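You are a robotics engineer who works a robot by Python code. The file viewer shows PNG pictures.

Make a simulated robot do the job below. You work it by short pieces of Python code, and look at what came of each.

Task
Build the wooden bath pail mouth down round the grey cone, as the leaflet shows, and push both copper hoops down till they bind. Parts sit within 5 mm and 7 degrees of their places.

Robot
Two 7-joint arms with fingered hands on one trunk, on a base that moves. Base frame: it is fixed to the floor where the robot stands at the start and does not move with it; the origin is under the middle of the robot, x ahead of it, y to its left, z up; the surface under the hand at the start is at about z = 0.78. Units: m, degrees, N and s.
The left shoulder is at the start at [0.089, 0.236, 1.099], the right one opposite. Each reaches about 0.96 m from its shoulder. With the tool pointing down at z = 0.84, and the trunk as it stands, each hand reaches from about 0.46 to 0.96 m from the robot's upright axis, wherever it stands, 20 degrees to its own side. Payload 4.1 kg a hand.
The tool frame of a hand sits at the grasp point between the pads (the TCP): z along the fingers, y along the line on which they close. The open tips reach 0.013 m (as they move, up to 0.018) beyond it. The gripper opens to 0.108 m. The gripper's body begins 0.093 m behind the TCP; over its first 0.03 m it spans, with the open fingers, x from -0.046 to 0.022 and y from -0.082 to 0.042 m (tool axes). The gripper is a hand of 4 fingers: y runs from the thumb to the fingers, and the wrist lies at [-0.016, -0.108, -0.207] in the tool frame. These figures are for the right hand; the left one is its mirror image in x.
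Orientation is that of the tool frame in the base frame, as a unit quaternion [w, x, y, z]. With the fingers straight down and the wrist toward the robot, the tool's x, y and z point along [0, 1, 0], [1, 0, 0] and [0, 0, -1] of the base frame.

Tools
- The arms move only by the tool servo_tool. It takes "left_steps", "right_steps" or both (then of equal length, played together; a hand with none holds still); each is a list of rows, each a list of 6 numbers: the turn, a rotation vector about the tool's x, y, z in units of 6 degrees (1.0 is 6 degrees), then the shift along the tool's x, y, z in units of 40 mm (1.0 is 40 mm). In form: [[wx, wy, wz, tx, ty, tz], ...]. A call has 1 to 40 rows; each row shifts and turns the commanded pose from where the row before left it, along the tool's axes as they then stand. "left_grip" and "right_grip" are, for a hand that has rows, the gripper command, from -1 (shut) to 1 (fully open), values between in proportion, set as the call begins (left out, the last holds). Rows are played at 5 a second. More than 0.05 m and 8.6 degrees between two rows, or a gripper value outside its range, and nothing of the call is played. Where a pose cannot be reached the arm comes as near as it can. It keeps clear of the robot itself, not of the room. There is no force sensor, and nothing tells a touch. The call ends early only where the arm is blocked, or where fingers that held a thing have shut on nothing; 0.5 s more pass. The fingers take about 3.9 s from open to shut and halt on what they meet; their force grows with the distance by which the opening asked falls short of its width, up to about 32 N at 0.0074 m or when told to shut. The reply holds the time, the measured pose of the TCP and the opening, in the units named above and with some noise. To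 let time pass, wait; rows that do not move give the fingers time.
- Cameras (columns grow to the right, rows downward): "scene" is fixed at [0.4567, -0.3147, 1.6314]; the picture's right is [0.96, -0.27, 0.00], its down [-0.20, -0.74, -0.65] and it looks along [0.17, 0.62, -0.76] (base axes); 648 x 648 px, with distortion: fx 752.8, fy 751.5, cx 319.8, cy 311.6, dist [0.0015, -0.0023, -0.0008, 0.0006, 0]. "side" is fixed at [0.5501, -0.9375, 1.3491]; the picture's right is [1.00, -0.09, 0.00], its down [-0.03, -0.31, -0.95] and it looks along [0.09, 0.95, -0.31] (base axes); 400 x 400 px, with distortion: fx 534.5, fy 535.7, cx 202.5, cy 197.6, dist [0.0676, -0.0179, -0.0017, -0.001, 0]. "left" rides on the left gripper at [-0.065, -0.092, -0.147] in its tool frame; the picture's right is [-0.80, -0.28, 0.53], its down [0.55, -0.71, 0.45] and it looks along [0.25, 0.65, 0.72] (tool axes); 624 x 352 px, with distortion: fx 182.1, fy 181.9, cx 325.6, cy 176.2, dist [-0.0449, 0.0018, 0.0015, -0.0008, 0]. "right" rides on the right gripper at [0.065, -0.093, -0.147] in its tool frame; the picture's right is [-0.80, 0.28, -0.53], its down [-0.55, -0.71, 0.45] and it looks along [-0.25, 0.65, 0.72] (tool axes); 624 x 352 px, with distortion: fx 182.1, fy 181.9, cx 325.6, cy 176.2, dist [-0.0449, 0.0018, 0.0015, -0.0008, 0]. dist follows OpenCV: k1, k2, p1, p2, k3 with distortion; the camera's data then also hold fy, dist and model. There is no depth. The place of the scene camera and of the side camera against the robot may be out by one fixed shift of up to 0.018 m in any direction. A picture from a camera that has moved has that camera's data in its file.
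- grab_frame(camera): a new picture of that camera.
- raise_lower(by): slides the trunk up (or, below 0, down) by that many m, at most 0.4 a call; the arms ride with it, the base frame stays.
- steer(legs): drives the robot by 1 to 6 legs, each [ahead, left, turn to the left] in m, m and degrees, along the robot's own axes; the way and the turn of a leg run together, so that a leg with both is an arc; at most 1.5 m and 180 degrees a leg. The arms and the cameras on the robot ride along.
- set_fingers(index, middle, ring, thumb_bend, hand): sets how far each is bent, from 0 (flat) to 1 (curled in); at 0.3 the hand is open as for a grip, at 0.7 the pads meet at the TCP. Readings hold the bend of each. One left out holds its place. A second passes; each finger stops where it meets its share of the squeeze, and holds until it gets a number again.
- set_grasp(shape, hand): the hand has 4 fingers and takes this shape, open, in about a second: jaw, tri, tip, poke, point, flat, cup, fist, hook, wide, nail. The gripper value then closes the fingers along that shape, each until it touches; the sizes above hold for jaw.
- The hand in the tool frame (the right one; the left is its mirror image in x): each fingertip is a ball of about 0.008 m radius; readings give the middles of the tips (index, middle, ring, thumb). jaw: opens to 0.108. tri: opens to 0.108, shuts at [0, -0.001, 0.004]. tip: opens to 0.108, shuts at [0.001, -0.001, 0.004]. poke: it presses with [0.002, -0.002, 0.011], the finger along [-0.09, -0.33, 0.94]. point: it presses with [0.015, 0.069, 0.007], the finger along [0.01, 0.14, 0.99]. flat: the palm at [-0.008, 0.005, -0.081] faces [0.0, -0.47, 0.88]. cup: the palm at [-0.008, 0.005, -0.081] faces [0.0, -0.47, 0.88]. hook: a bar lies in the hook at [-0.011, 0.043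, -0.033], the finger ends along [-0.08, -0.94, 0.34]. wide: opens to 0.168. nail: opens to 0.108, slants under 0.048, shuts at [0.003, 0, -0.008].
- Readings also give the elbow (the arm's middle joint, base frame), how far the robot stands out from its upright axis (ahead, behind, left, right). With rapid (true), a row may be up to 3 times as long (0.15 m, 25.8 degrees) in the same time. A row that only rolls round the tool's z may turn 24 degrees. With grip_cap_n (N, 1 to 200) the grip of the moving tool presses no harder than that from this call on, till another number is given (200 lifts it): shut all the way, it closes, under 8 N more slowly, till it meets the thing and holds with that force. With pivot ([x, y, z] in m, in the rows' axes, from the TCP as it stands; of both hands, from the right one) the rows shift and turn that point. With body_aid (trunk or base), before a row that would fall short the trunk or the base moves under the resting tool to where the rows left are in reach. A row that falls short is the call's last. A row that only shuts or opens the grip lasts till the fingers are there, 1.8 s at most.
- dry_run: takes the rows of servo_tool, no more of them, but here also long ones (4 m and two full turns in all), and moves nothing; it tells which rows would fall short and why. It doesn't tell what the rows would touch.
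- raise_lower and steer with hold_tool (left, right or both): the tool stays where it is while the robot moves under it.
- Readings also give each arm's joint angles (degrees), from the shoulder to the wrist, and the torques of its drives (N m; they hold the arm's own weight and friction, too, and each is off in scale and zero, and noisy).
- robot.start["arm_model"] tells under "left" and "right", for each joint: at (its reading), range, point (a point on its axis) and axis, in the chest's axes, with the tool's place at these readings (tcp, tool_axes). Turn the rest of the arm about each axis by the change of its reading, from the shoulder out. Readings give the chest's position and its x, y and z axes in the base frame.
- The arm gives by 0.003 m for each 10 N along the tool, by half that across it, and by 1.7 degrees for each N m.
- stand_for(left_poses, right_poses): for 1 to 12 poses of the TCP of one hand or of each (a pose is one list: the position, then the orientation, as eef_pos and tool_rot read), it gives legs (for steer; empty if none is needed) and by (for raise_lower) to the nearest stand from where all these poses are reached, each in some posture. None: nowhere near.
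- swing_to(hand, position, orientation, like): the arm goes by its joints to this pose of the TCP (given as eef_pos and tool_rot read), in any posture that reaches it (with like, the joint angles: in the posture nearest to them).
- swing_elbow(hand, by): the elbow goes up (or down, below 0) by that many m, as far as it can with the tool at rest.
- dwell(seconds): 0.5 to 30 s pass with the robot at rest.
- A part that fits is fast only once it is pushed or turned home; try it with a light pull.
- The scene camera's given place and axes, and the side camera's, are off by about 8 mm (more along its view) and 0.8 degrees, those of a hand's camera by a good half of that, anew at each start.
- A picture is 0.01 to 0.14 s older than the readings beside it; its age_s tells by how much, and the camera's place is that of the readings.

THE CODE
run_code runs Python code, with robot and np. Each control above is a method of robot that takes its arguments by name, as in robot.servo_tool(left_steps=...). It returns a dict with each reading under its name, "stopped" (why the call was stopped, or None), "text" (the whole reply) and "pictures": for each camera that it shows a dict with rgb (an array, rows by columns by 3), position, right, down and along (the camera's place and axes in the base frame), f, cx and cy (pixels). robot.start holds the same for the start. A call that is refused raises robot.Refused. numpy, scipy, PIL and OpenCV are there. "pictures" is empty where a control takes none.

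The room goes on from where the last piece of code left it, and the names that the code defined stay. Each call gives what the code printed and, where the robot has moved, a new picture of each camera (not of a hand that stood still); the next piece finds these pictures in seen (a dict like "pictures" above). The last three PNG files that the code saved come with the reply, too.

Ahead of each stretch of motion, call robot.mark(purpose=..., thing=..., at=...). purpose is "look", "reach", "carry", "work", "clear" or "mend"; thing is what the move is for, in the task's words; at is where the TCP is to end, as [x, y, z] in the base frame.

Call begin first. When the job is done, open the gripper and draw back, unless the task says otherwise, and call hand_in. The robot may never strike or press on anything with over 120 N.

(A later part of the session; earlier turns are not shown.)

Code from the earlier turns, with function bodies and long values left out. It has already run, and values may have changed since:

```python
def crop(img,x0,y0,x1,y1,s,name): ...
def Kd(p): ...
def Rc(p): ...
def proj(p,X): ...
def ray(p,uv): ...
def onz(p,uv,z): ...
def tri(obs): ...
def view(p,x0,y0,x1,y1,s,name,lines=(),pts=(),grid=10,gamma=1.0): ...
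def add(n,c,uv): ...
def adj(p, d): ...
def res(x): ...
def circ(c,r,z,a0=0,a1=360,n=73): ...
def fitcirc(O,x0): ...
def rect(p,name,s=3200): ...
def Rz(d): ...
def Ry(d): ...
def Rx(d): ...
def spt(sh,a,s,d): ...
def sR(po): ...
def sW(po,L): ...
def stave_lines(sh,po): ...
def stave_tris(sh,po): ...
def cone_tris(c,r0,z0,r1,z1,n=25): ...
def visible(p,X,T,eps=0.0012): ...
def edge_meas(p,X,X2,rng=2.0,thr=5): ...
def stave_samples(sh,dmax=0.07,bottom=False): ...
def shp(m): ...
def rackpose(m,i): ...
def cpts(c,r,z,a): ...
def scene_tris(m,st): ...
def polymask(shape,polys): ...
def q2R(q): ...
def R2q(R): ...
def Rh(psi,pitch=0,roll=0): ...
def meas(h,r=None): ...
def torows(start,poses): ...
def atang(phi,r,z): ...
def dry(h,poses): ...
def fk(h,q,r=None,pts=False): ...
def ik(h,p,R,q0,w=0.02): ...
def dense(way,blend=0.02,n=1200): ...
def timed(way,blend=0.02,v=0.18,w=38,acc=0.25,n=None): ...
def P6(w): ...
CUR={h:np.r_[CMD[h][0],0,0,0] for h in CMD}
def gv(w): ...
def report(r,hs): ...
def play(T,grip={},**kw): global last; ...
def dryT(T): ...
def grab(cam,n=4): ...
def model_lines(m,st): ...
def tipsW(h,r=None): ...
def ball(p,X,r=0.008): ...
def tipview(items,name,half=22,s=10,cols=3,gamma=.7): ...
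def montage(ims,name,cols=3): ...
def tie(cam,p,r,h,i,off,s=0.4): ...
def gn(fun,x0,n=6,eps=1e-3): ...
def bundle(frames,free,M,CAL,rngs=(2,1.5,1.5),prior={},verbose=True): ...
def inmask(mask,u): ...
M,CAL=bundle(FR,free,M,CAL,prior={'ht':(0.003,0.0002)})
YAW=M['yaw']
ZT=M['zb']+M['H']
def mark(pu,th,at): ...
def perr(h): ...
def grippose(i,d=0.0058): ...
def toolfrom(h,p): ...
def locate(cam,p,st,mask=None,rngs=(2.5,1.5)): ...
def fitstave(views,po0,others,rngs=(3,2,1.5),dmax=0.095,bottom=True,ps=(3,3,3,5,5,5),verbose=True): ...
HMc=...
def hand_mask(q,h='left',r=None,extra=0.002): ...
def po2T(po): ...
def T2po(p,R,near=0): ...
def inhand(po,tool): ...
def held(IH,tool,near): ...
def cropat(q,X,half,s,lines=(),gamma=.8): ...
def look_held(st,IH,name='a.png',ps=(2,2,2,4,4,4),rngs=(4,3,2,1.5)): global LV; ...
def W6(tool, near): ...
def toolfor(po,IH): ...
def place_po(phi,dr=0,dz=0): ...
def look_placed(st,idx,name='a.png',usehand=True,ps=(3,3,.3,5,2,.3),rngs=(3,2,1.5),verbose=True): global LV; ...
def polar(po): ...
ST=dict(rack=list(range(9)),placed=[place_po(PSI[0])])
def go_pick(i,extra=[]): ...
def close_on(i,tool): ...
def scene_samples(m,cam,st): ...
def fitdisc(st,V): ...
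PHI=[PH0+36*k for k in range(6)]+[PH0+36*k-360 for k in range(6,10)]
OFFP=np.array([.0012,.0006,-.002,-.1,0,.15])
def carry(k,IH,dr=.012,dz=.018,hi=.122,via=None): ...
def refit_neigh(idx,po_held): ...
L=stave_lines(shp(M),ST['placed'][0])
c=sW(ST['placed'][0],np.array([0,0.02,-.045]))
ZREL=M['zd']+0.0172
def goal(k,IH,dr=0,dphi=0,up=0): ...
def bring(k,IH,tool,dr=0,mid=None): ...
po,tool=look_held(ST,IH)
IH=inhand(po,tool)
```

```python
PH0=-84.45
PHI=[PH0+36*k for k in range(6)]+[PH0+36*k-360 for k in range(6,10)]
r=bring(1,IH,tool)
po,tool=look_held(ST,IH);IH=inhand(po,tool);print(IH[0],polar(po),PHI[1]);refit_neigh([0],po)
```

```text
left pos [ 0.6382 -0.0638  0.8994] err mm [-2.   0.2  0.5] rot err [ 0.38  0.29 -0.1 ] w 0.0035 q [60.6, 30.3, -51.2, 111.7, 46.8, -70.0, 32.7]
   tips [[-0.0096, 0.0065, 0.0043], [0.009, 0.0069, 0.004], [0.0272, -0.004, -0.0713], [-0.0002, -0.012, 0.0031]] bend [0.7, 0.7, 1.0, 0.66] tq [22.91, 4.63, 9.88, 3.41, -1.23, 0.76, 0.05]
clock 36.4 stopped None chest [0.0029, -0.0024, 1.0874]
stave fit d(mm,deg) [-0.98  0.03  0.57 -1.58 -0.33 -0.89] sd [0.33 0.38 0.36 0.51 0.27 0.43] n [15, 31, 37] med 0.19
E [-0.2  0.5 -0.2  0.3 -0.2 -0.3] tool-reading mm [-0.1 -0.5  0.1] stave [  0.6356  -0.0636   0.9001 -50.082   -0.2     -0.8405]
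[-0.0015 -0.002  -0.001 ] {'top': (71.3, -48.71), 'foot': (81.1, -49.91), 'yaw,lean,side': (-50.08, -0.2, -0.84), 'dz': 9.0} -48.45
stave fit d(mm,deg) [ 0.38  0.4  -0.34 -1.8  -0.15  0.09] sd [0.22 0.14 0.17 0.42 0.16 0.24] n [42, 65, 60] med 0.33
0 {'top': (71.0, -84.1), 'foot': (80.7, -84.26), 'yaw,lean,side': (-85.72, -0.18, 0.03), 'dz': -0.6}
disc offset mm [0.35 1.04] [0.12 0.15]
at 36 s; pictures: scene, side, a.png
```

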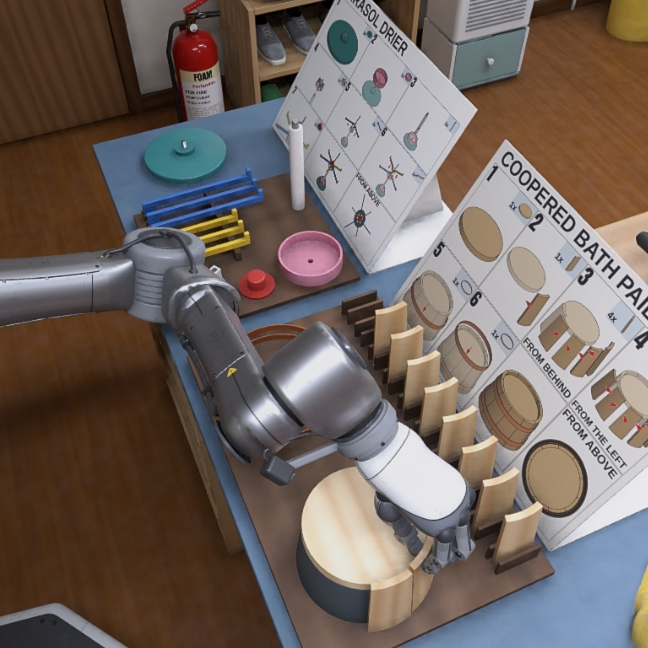

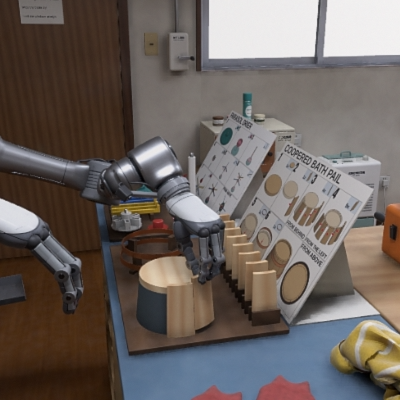

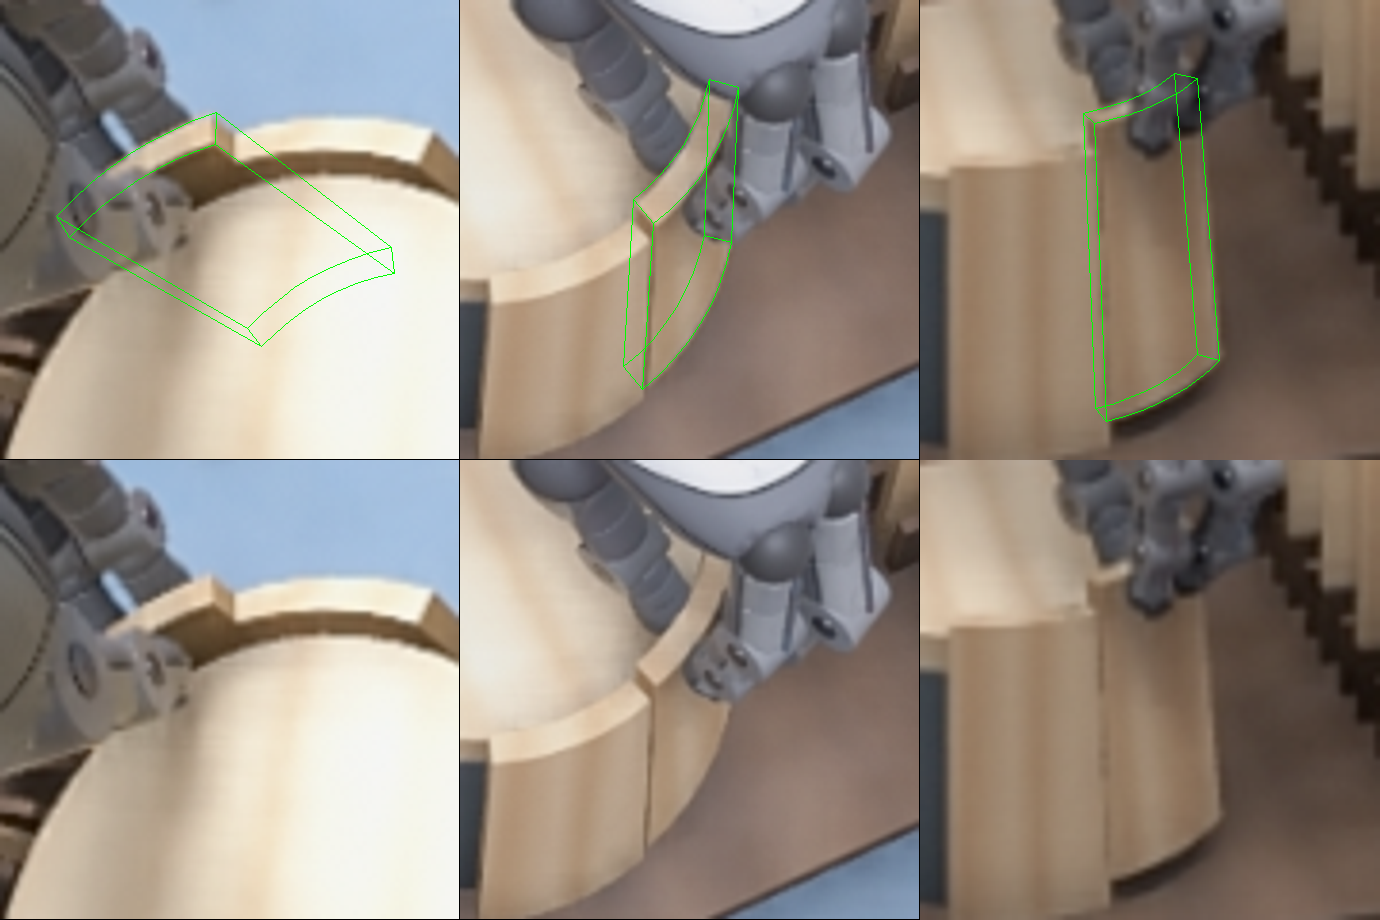

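```python
def release():
    c=CUR['left'].copy();T=[c+[0,0,z,0,0,0] for z in(0,.0008,.0025,.006,.012,.018,.022)]
    mark('clear','stave',T[-1]);return play({'left':T},{'left':gv(0.018)})
r=release();ST['placed'].append(place_po(PHI[1]))
tool=look_placed(ST,[0,1]);fitdisc(ST,[(LV['scene'],hand_mask(LV['scene'])),(LV['side'],hand_mask(LV['side']))])
```

```text
left pos [ 0.638  -0.064   0.9211] err mm [-2.2 -0.   0.2] rot err [ 0.42  0.18 -0.09] w 0.0174 q [62.6, 30.6, -49.9, 112.0, 49.0, -71.6, 33.0]
   tips [[-0.0099, 0.0161, 0.0049], [0.008, 0.0178, 0.0049], [0.027, -0.0082, -0.0603], [-0.0002, -0.0177, 0.0035]] bend [0.63, 0.63, 0.95, 0.63] tq [22.95, 4.73, 9.93, 2.91, -1.25, 0.77, 0.07]
clock 39.3 stopped None chest [0.0029, -0.0025, 1.0874]
stave fit d(mm,deg) [-0.76 -0.81 -0.1   0.74 -0.09 -0.07] sd [0.16 0.11 0.16 0.36 0.13 0.16] n [76, 61, 45] med 0.14
stave fit d(mm,deg) [ 0.08  1.14  0.01 -0.63  0.01  0.04] sd [0.27 0.26 0.19 0.49 0.16 0.25] n [39, 60, 14] med 0.17
0 {'top': (71.7, -84.77), 'foot': (81.2, -84.88), 'yaw,lean,side': (-84.97, -0.09, -0.07), 'dz': -0.1}
1 {'top': (70.5, -47.79), 'foot': (79.9, -47.89), 'yaw,lean,side': (-49.08, 0.01, 0.04), 'dz': 0.0}
disc offset mm [0.38 0.97] [0.11 0.13]
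at 39 s; pictures: scene, left, side, a.png
```

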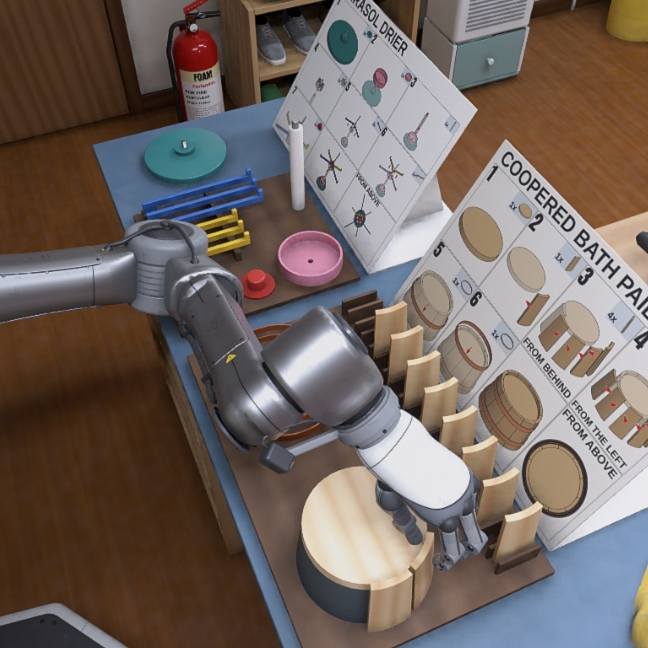

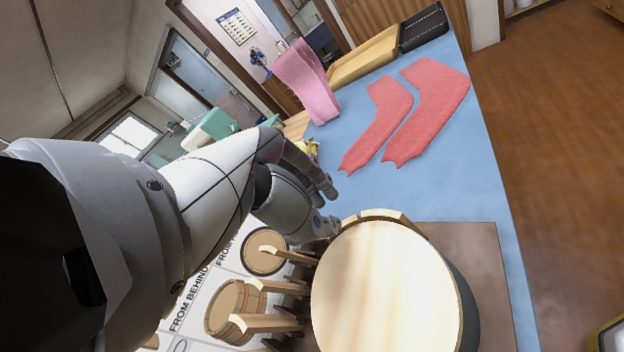

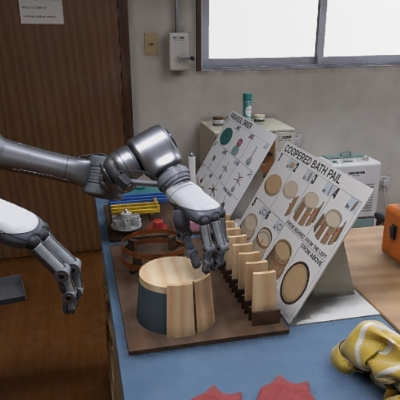

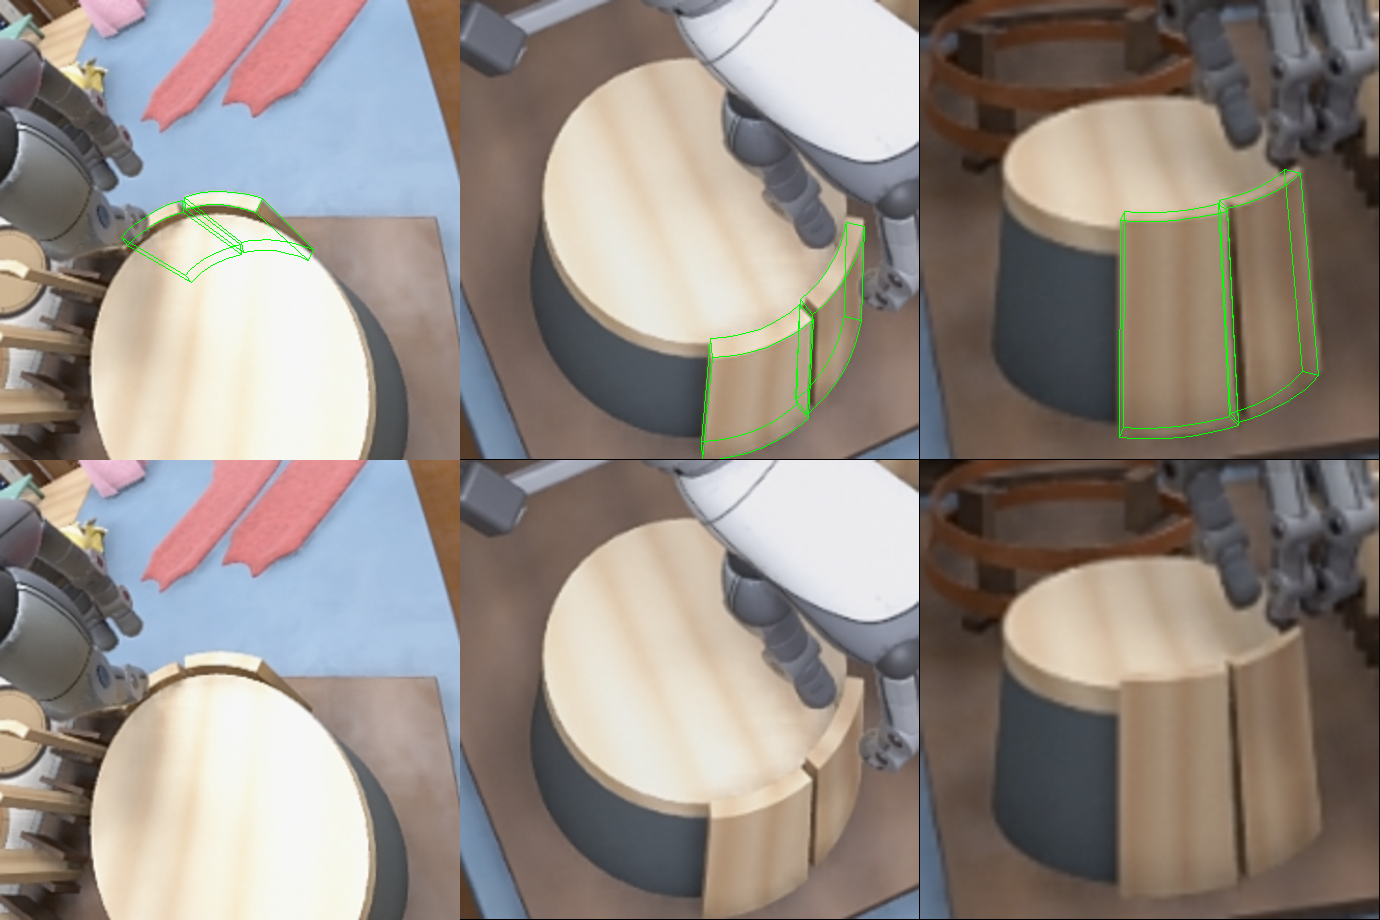

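```python
PIT=-9.;DG=0.0045;OFFG=np.array([.0023,.0015,-.0008,0,0,0])
def pick(i):
    global IH,tool,po
    go_pick(i);tool=look_placed(ST,list(range(max(0,len(ST['placed'])-2),len(ST['placed']))),name='b.png',usehand=False)
    fitdisc(ST,[(LV['scene'],hand_mask(LV['scene'])),(LV['side'],hand_mask(LV['side']))])
    d=grippose(i,DG)[:3]-(tool[0]+meas('left')[0])/2;print('grip corr mm',(d*1e3).round(1));assert np.abs(d).max()<.004
    if -.0005<d[2]<.0015: d[2]=0
    g=CUR['left']+np.r_[d*.8,0,0,0];r=play({'left':[g]*4},{'left':-1});ST['rack'].remove(i)
    assert 0.002<r['left_width']<0.008
    IH=inhand(rackpose(M,i),P6(grippose(i,DG)));IH=(IH[0]+[-.0005,-.0018,0],IH[1])
    po,tool=look_held(ST,IH);print(inhand(po,tool)[0],IH[0],meas('left')[0][2]-ZT)
pick(7)
```

```text
15 every row is in reach
left pos [0.7116 0.2644 0.8875] err mm [-2.5  0.3 -1.6] rot err [-0.09  0.04  0.08] w 0.0205 q [57.3, 51.9, -31.3, 77.7, 106.0, -81.8, -51.7]
   tips [[-0.0103, 0.0179, 0.0048], [0.009, 0.0199, 0.0051], [0.027, -0.0082, -0.0603], [0.0008, -0.019, 0.0023]] bend [0.62, 0.61, 0.95, 0.62] tq [23.9, 11.81, 9.1, 3.67, -0.13, 0.54, 0.12]
clock 43.4 stopped None chest [0.005, -0.0007, 1.0883]
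stave fit d(mm,deg) [-0.17 -0.22  0.05  0.34  0.01 -0.  ] sd [0.19 0.19 0.22 0.47 0.15 0.18] n [75, 61] med 0.12
stave fit d(mm,deg) [ 0.17  0.07  0.1  -0.22  0.06  0.05] sd [0.28 0.32 0.23 0.47 0.16 0.25] n [51, 63] med 0.21
0 {'top': (71.9, -84.92), 'foot': (81.3, -84.89), 'yaw,lean,side': (-84.63, 0.01, -0.0), 'dz': 0.1}
1 {'top': (70.6, -47.65), 'foot': (79.9, -47.78), 'yaw,lean,side': (-49.3, 0.06, 0.05), 'dz': 0.1}
disc offset mm [0.31 0.94] [0.09 0.11]
grip corr mm [ 0.  -0.4  1.8]
left pos [0.7124 0.2628 0.8909] err mm [-1.7 -1.   0.4] rot err [-0.09  0.04  0.08] w 0.0059 q [57.6, 51.7, -31.3, 77.4, 106.0, -81.9, -51.7]
   tips [[-0.0084, 0.0078, 0.0036], [0.0094, 0.0079, 0.004], [0.0265, -0.008, -0.0625], [-0.0016, -0.0114, 0.0024]] bend [0.7, 0.7, 0.97, 0.67] tq [23.97, 11.8, 9.51, 3.34, -0.04, 0.49, 0.05]
clock 44.7 stopped None chest [0.0051, -0.0007, 1.0882]
stave fit d(mm,deg) [ 0.15 -1.02 -0.88  0.71 -1.3   0.32] sd [0.26 0.41 0.43 0.9  0.51 0.33] n [41, 31, 19] med 0.28
E [ 0.5  0.5 -0.6  0.  -0.1 -0.2] tool-reading mm [-0.1 -0.   0.4] stave [  0.7124   0.263    0.8913 -81.504   -1.7458   0.1265]
[ 0.0001 -0.0002 -0.    ] [ 0.0001 -0.0011 -0.0011] -0.00017888850565361825
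at 45 s; pictures: scene, left, side, b.png, a.png
```

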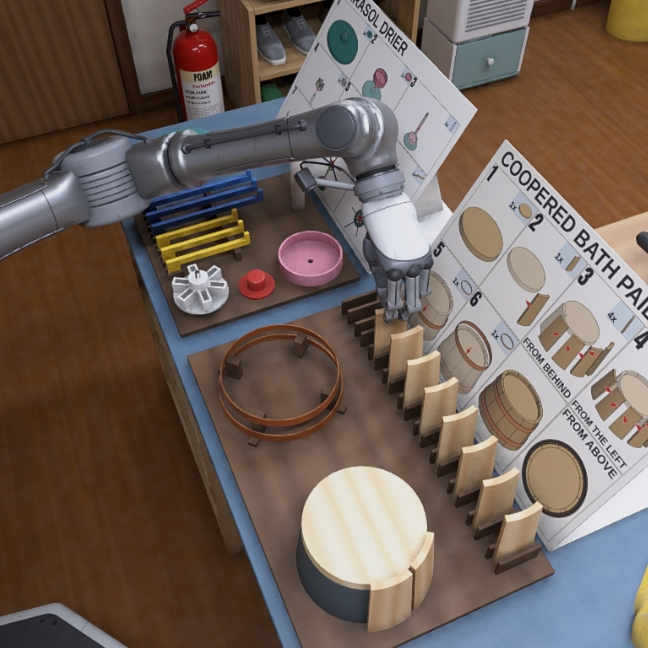

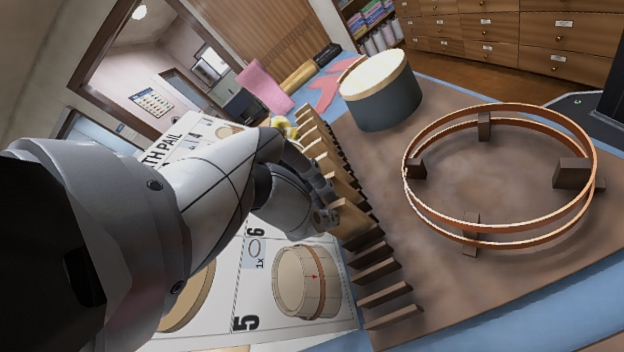

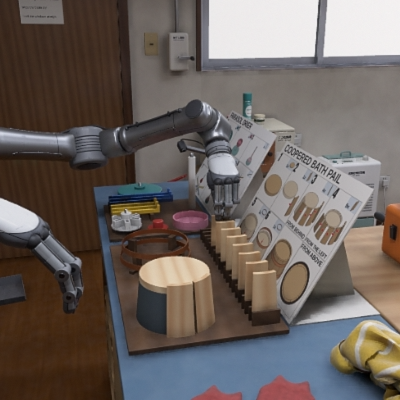

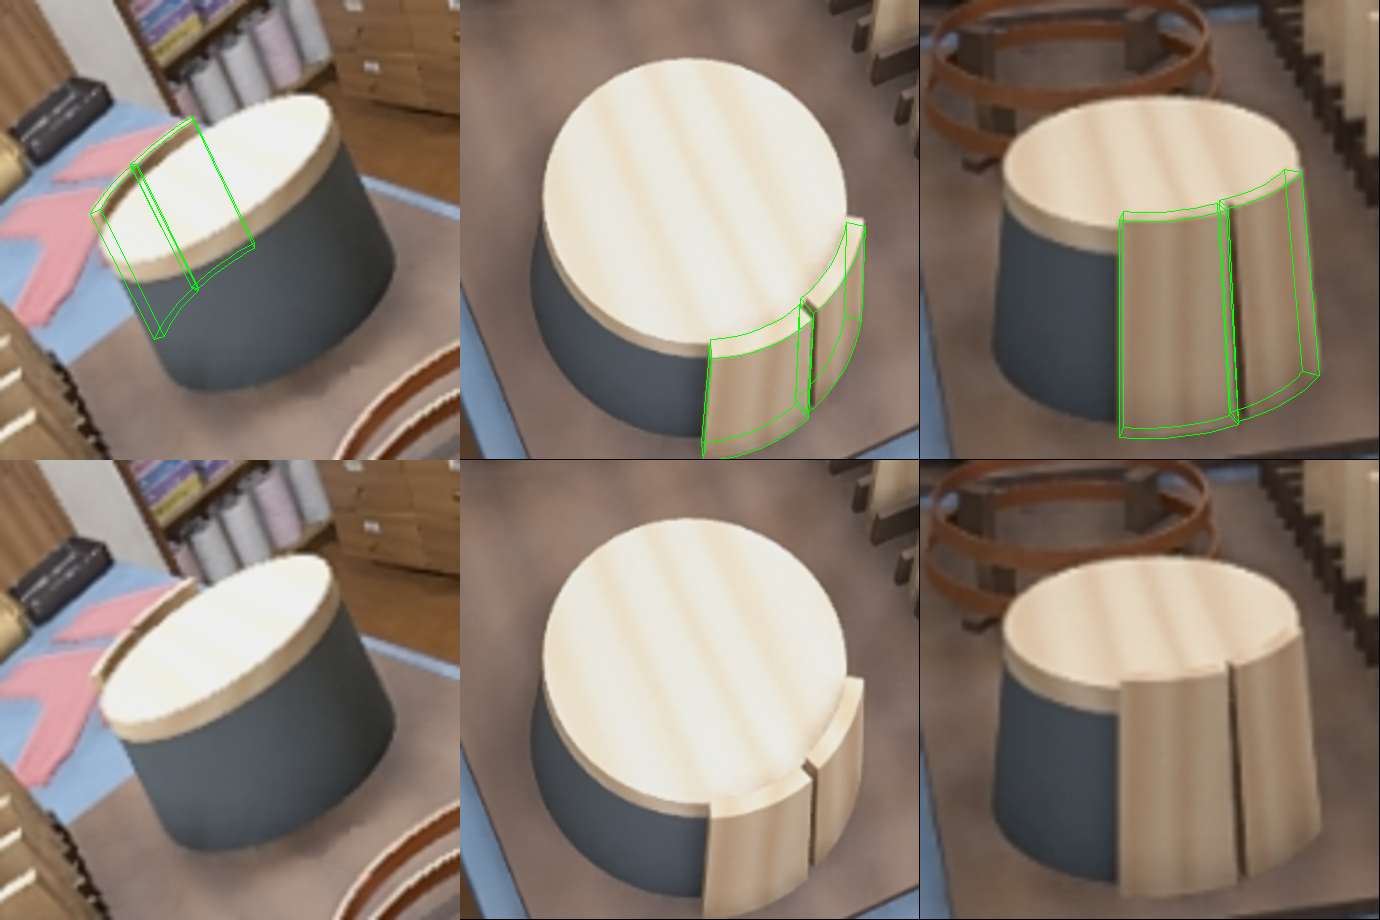

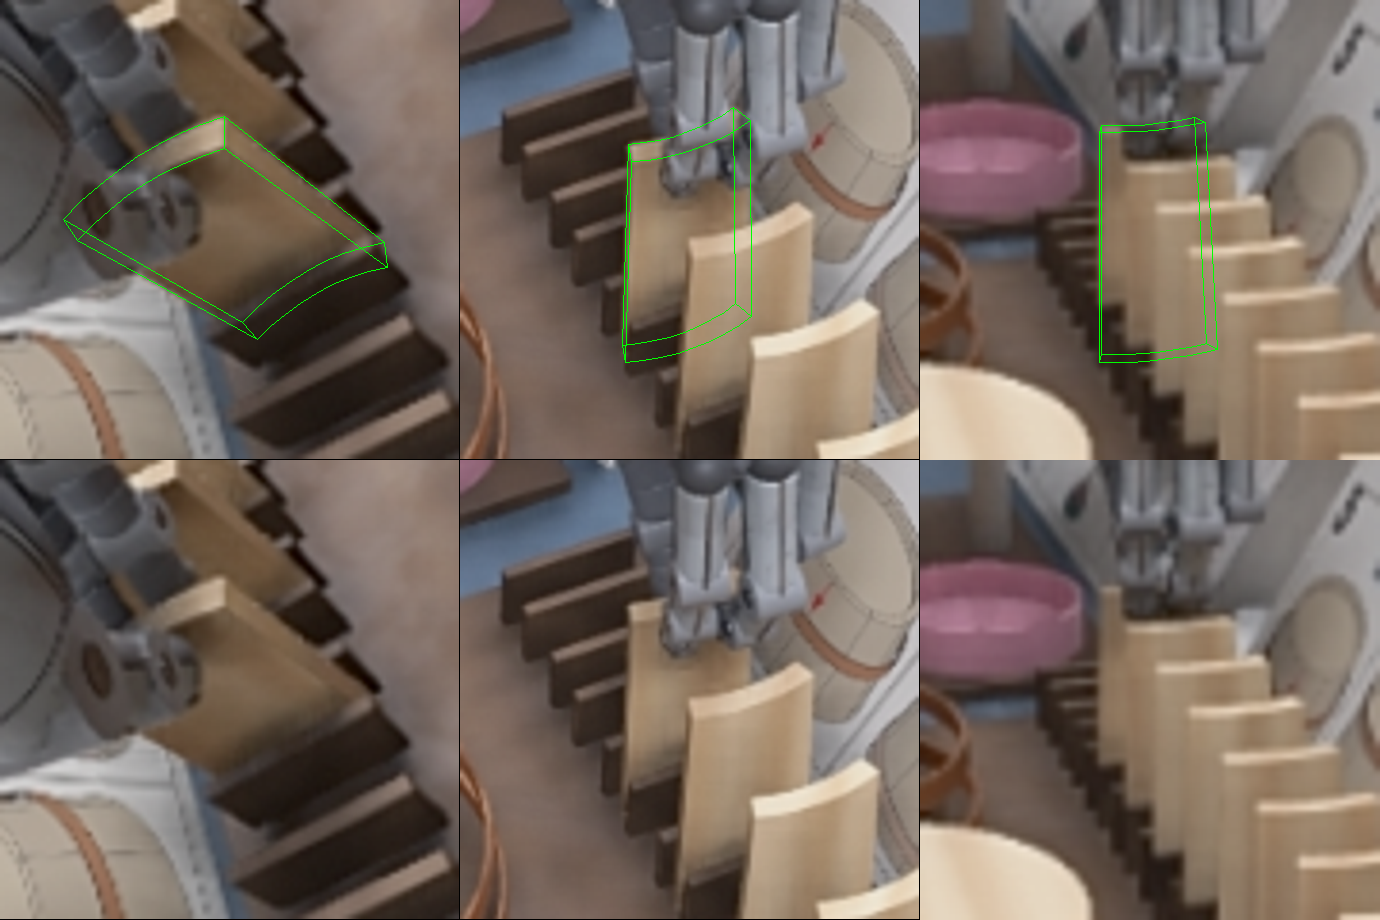

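```python
PH0=-84.8
PHI=[PH0+36*k for k in range(6)]+[PH0+36*k-360 for k in range(6,10)]
IHE=(np.array([-.0003,-.0012,-.0005]),Rh(0,-9.3,0).T@sR(np.array([0,0,0,1.3,0,0])))
OFFP=np.array([.0022,.0003,-.001,0,0,0])
r=carry(2,IHE,dr=.016,dz=.016)
po,tool=look_held(ST,IHE);IH=inhand(po,tool);print(IH[0],polar(po),PHI[2])
```

```text
19 every row is in reach
left pos [ 0.6777 -0.0298  0.9089] err mm [ 0.5 -0.7  3.1] rot err [ 0.   -0.02  0.  ] w 0.0046 q [68.0, 30.9, -61.0, 109.4, 32.6, -85.4, 70.2]
   tips [[-0.0108, 0.0081, 0.0048], [0.0094, 0.0079, 0.004], [0.0271, -0.0037, -0.0712], [-0.0013, -0.0111, 0.0026]] bend [0.7, 0.7, 1.0, 0.68] tq [23.73, 5.21, 10.4, 2.52, -1.45, 0.26, 0.05]
clock 49.0 stopped None chest [0.0033, -0.0013, 1.0863]
stave fit d(mm,deg) [ 0.46  0.26 -0.27  1.63 -1.26  0.64] sd [0.27 0.28 0.4  0.54 0.21 0.55] n [25, 40, 31] med 0.12
E [-0.9  1.3 -0.9  0.7 -0.2 -0.5] tool-reading mm [-1.4 -0.2  0.4] stave [  0.6754  -0.0298   0.9094 -11.1509  -1.179    0.437 ]
[ 0.0001 -0.0009 -0.0002] {'top': (89.1, -12.79), 'foot': (100.5, -12.17), 'yaw,lean,side': (-11.15, -1.18, 0.44), 'dz': 18.3} -12.799999999999997
at 49 s; pictures: scene, left, side, a.png
```

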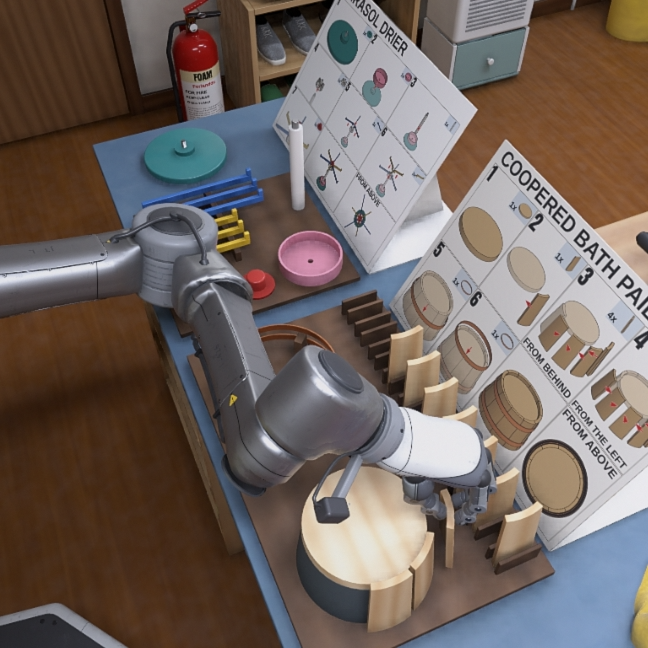

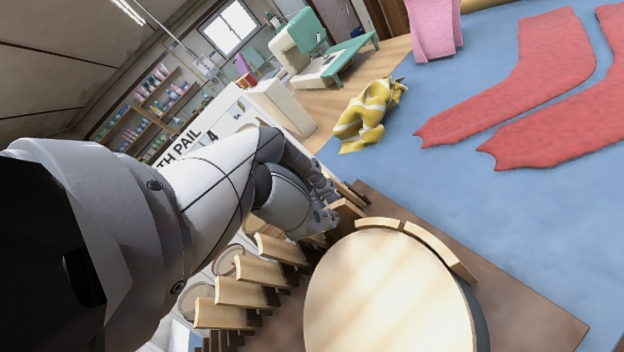

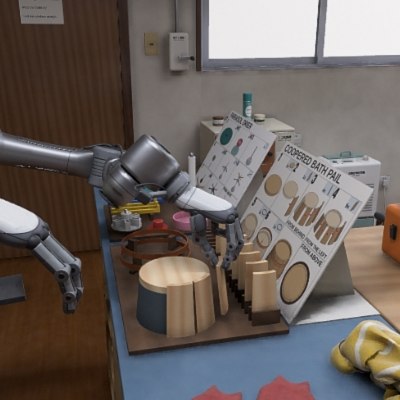

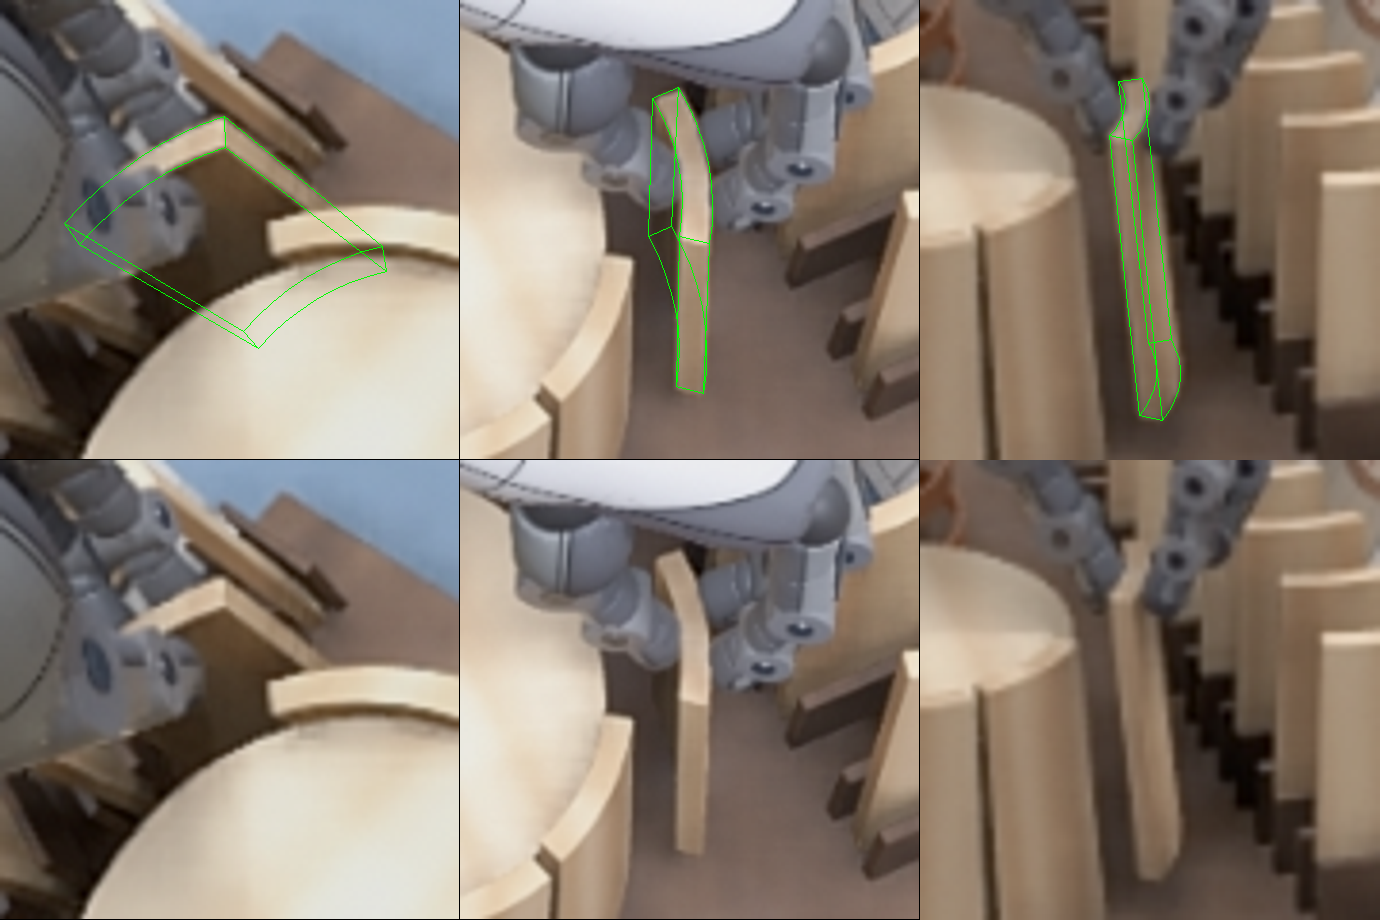

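```python
def bring(k,IH,tool,dr=0,mid=None,dphi=0,mix=0,hold=1):
    OFF=CUR['left']-W6(tool,CUR['left'][3]);OFF[2]=CUR['left'][2]-(tool[0][2]+meas('left')[0][2])/2
    OFF[:3]=(1-mix)*OFF[:3]+mix*OFFP[:3]
    way=[CUR['left']]+([goal(k,IH,*mid)+OFF] if mid else [])+[goal(k,IH,dr,dphi)+OFF]
    T=timed(way,blend=.004,acc=.06);return play({'left':np.r_[T,[T[-1]]*hold] if hold else T})
def check(k):
    global po,tool,IH
    po,tool=look_held(ST,IH,ps=(1,1,1,1.5,1.5,1.5),rngs=(2.5,2,1.5));IH=inhand(po,tool);print(IH[0],polar(po),'aim',PHI[k],'tcp over ZREL',((tool[0][2]+meas('left')[0][2])/2-ZREL).round(4))
r=bring(2,IH,tool,mid=(.003,2.5,.001),mix=.5);check(2)
```

```text
left pos [ 0.6601 -0.0268  0.8994] err mm [-0.3 -1.3  2.1] rot err [ 0.11 -0.12  0.25] w 0.0038 q [66.3, 31.7, -60.9, 112.5, 32.8, -85.9, 70.2]
   tips [[-0.0093, 0.009, 0.004], [0.0093, 0.0081, 0.0037], [0.0271, -0.0037, -0.0712], [-0.0013, -0.0111, 0.0026]] bend [0.69, 0.7, 1.0, 0.68] tq [21.14, 5.44, 9.02, 3.0, -0.83, 0.01, -0.06]
clock 51.1 stopped None chest [0.0035, -0.0015, 1.0863]
stave fit d(mm,deg) [-0.4  -0.42  0.22  1.58  0.14 -0.74] sd [0.34 0.36 0.46 0.8  0.4  1.11] n [13, 19, 20] med 0.27
E [-2.9 -0.2 -1.2  0.4 -0.1 -1.1] tool-reading mm [-0.6 -0.4 -0.2] stave [  0.6582  -0.0273   0.8995 -10.8579  -0.0499  -0.5882]
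[-0.0004 -0.0011 -0.0004] {'top': (71.8, -13.91), 'foot': (81.3, -14.28), 'yaw,lean,side': (-10.86, -0.05, -0.59), 'dz': 8.4} aim -12.799999999999997 tcp over ZREL -0.0001
at 51 s; pictures: scene, left, side, a.png
```

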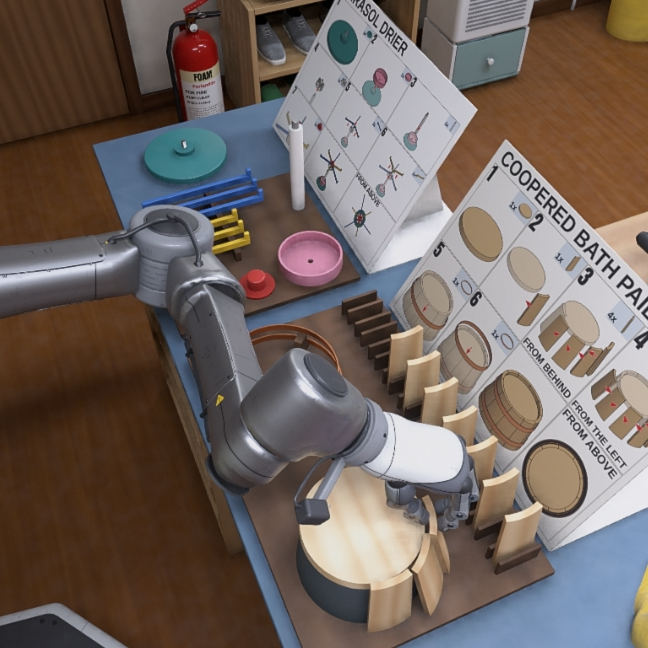

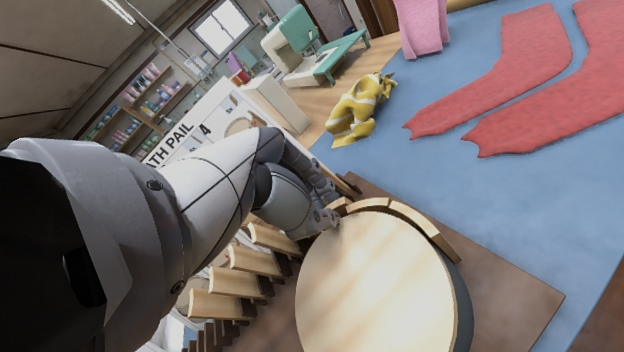

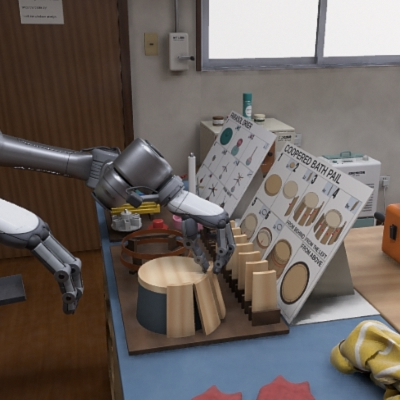

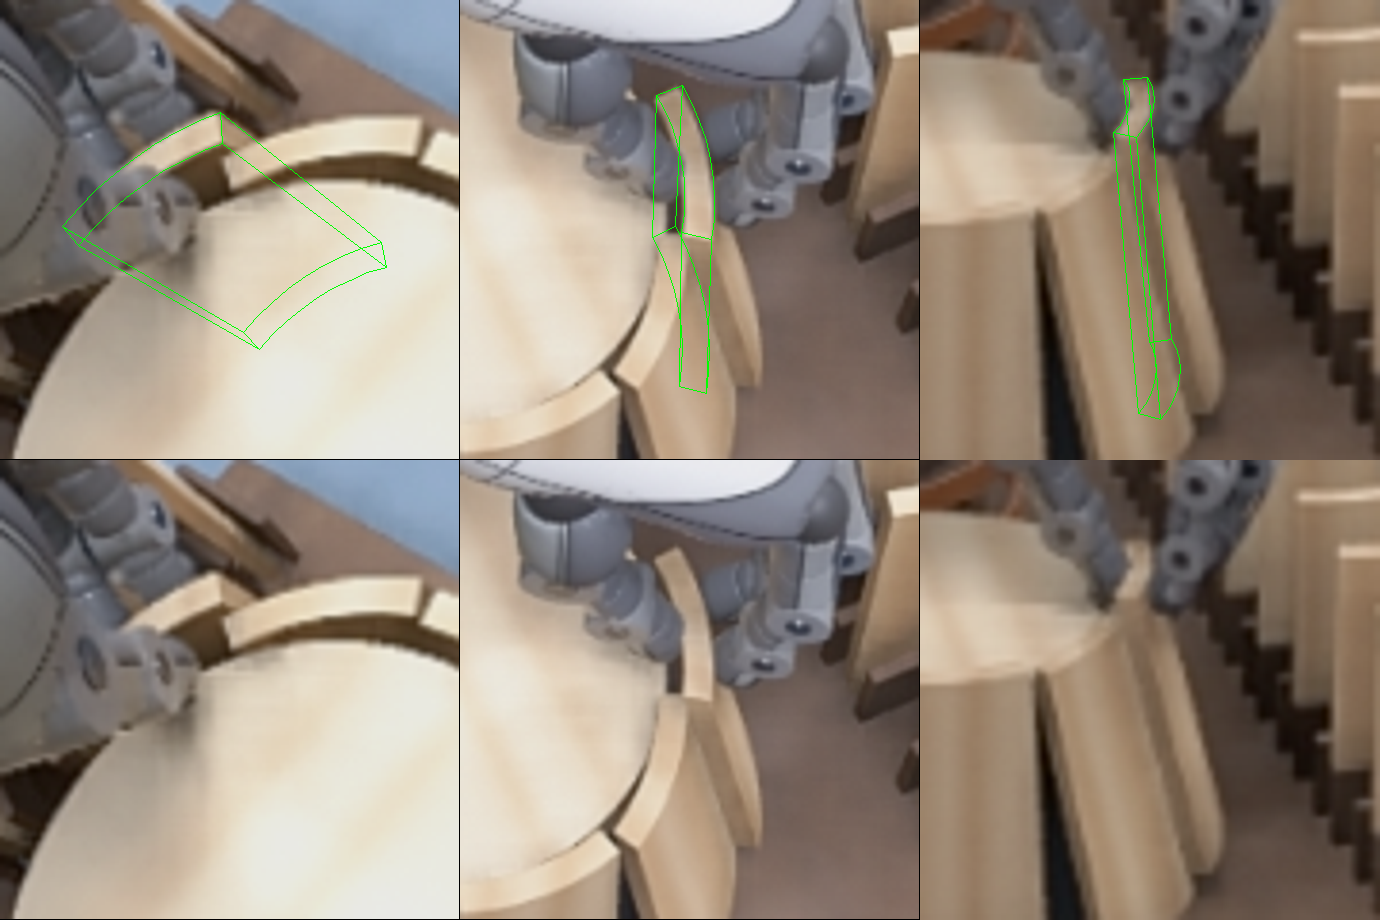

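```python
qs=adj(grab('scene',6),CAL['scene']);qd=adj(grab('side',6),CAL['side']);G=grab('left',4);ql=adj(G,CAL['left']);qr=adj(grab('right',6),CAL['right'])
c=(M['cx'],M['cy']);L=[circ(c,M['rd'],M['zd'])]
view(qs,285,455,485,645,6.5,'a.png',lines=L,grid=10)
view(qd,130,235,240,345,11,'b.png',lines=L,grid=10,gamma=.8)
view(ql,285,170,480,352,6.5,'c.png',lines=L,grid=10)
```

```text
at 51 s; pictures: a.png, b.png, c.png
```

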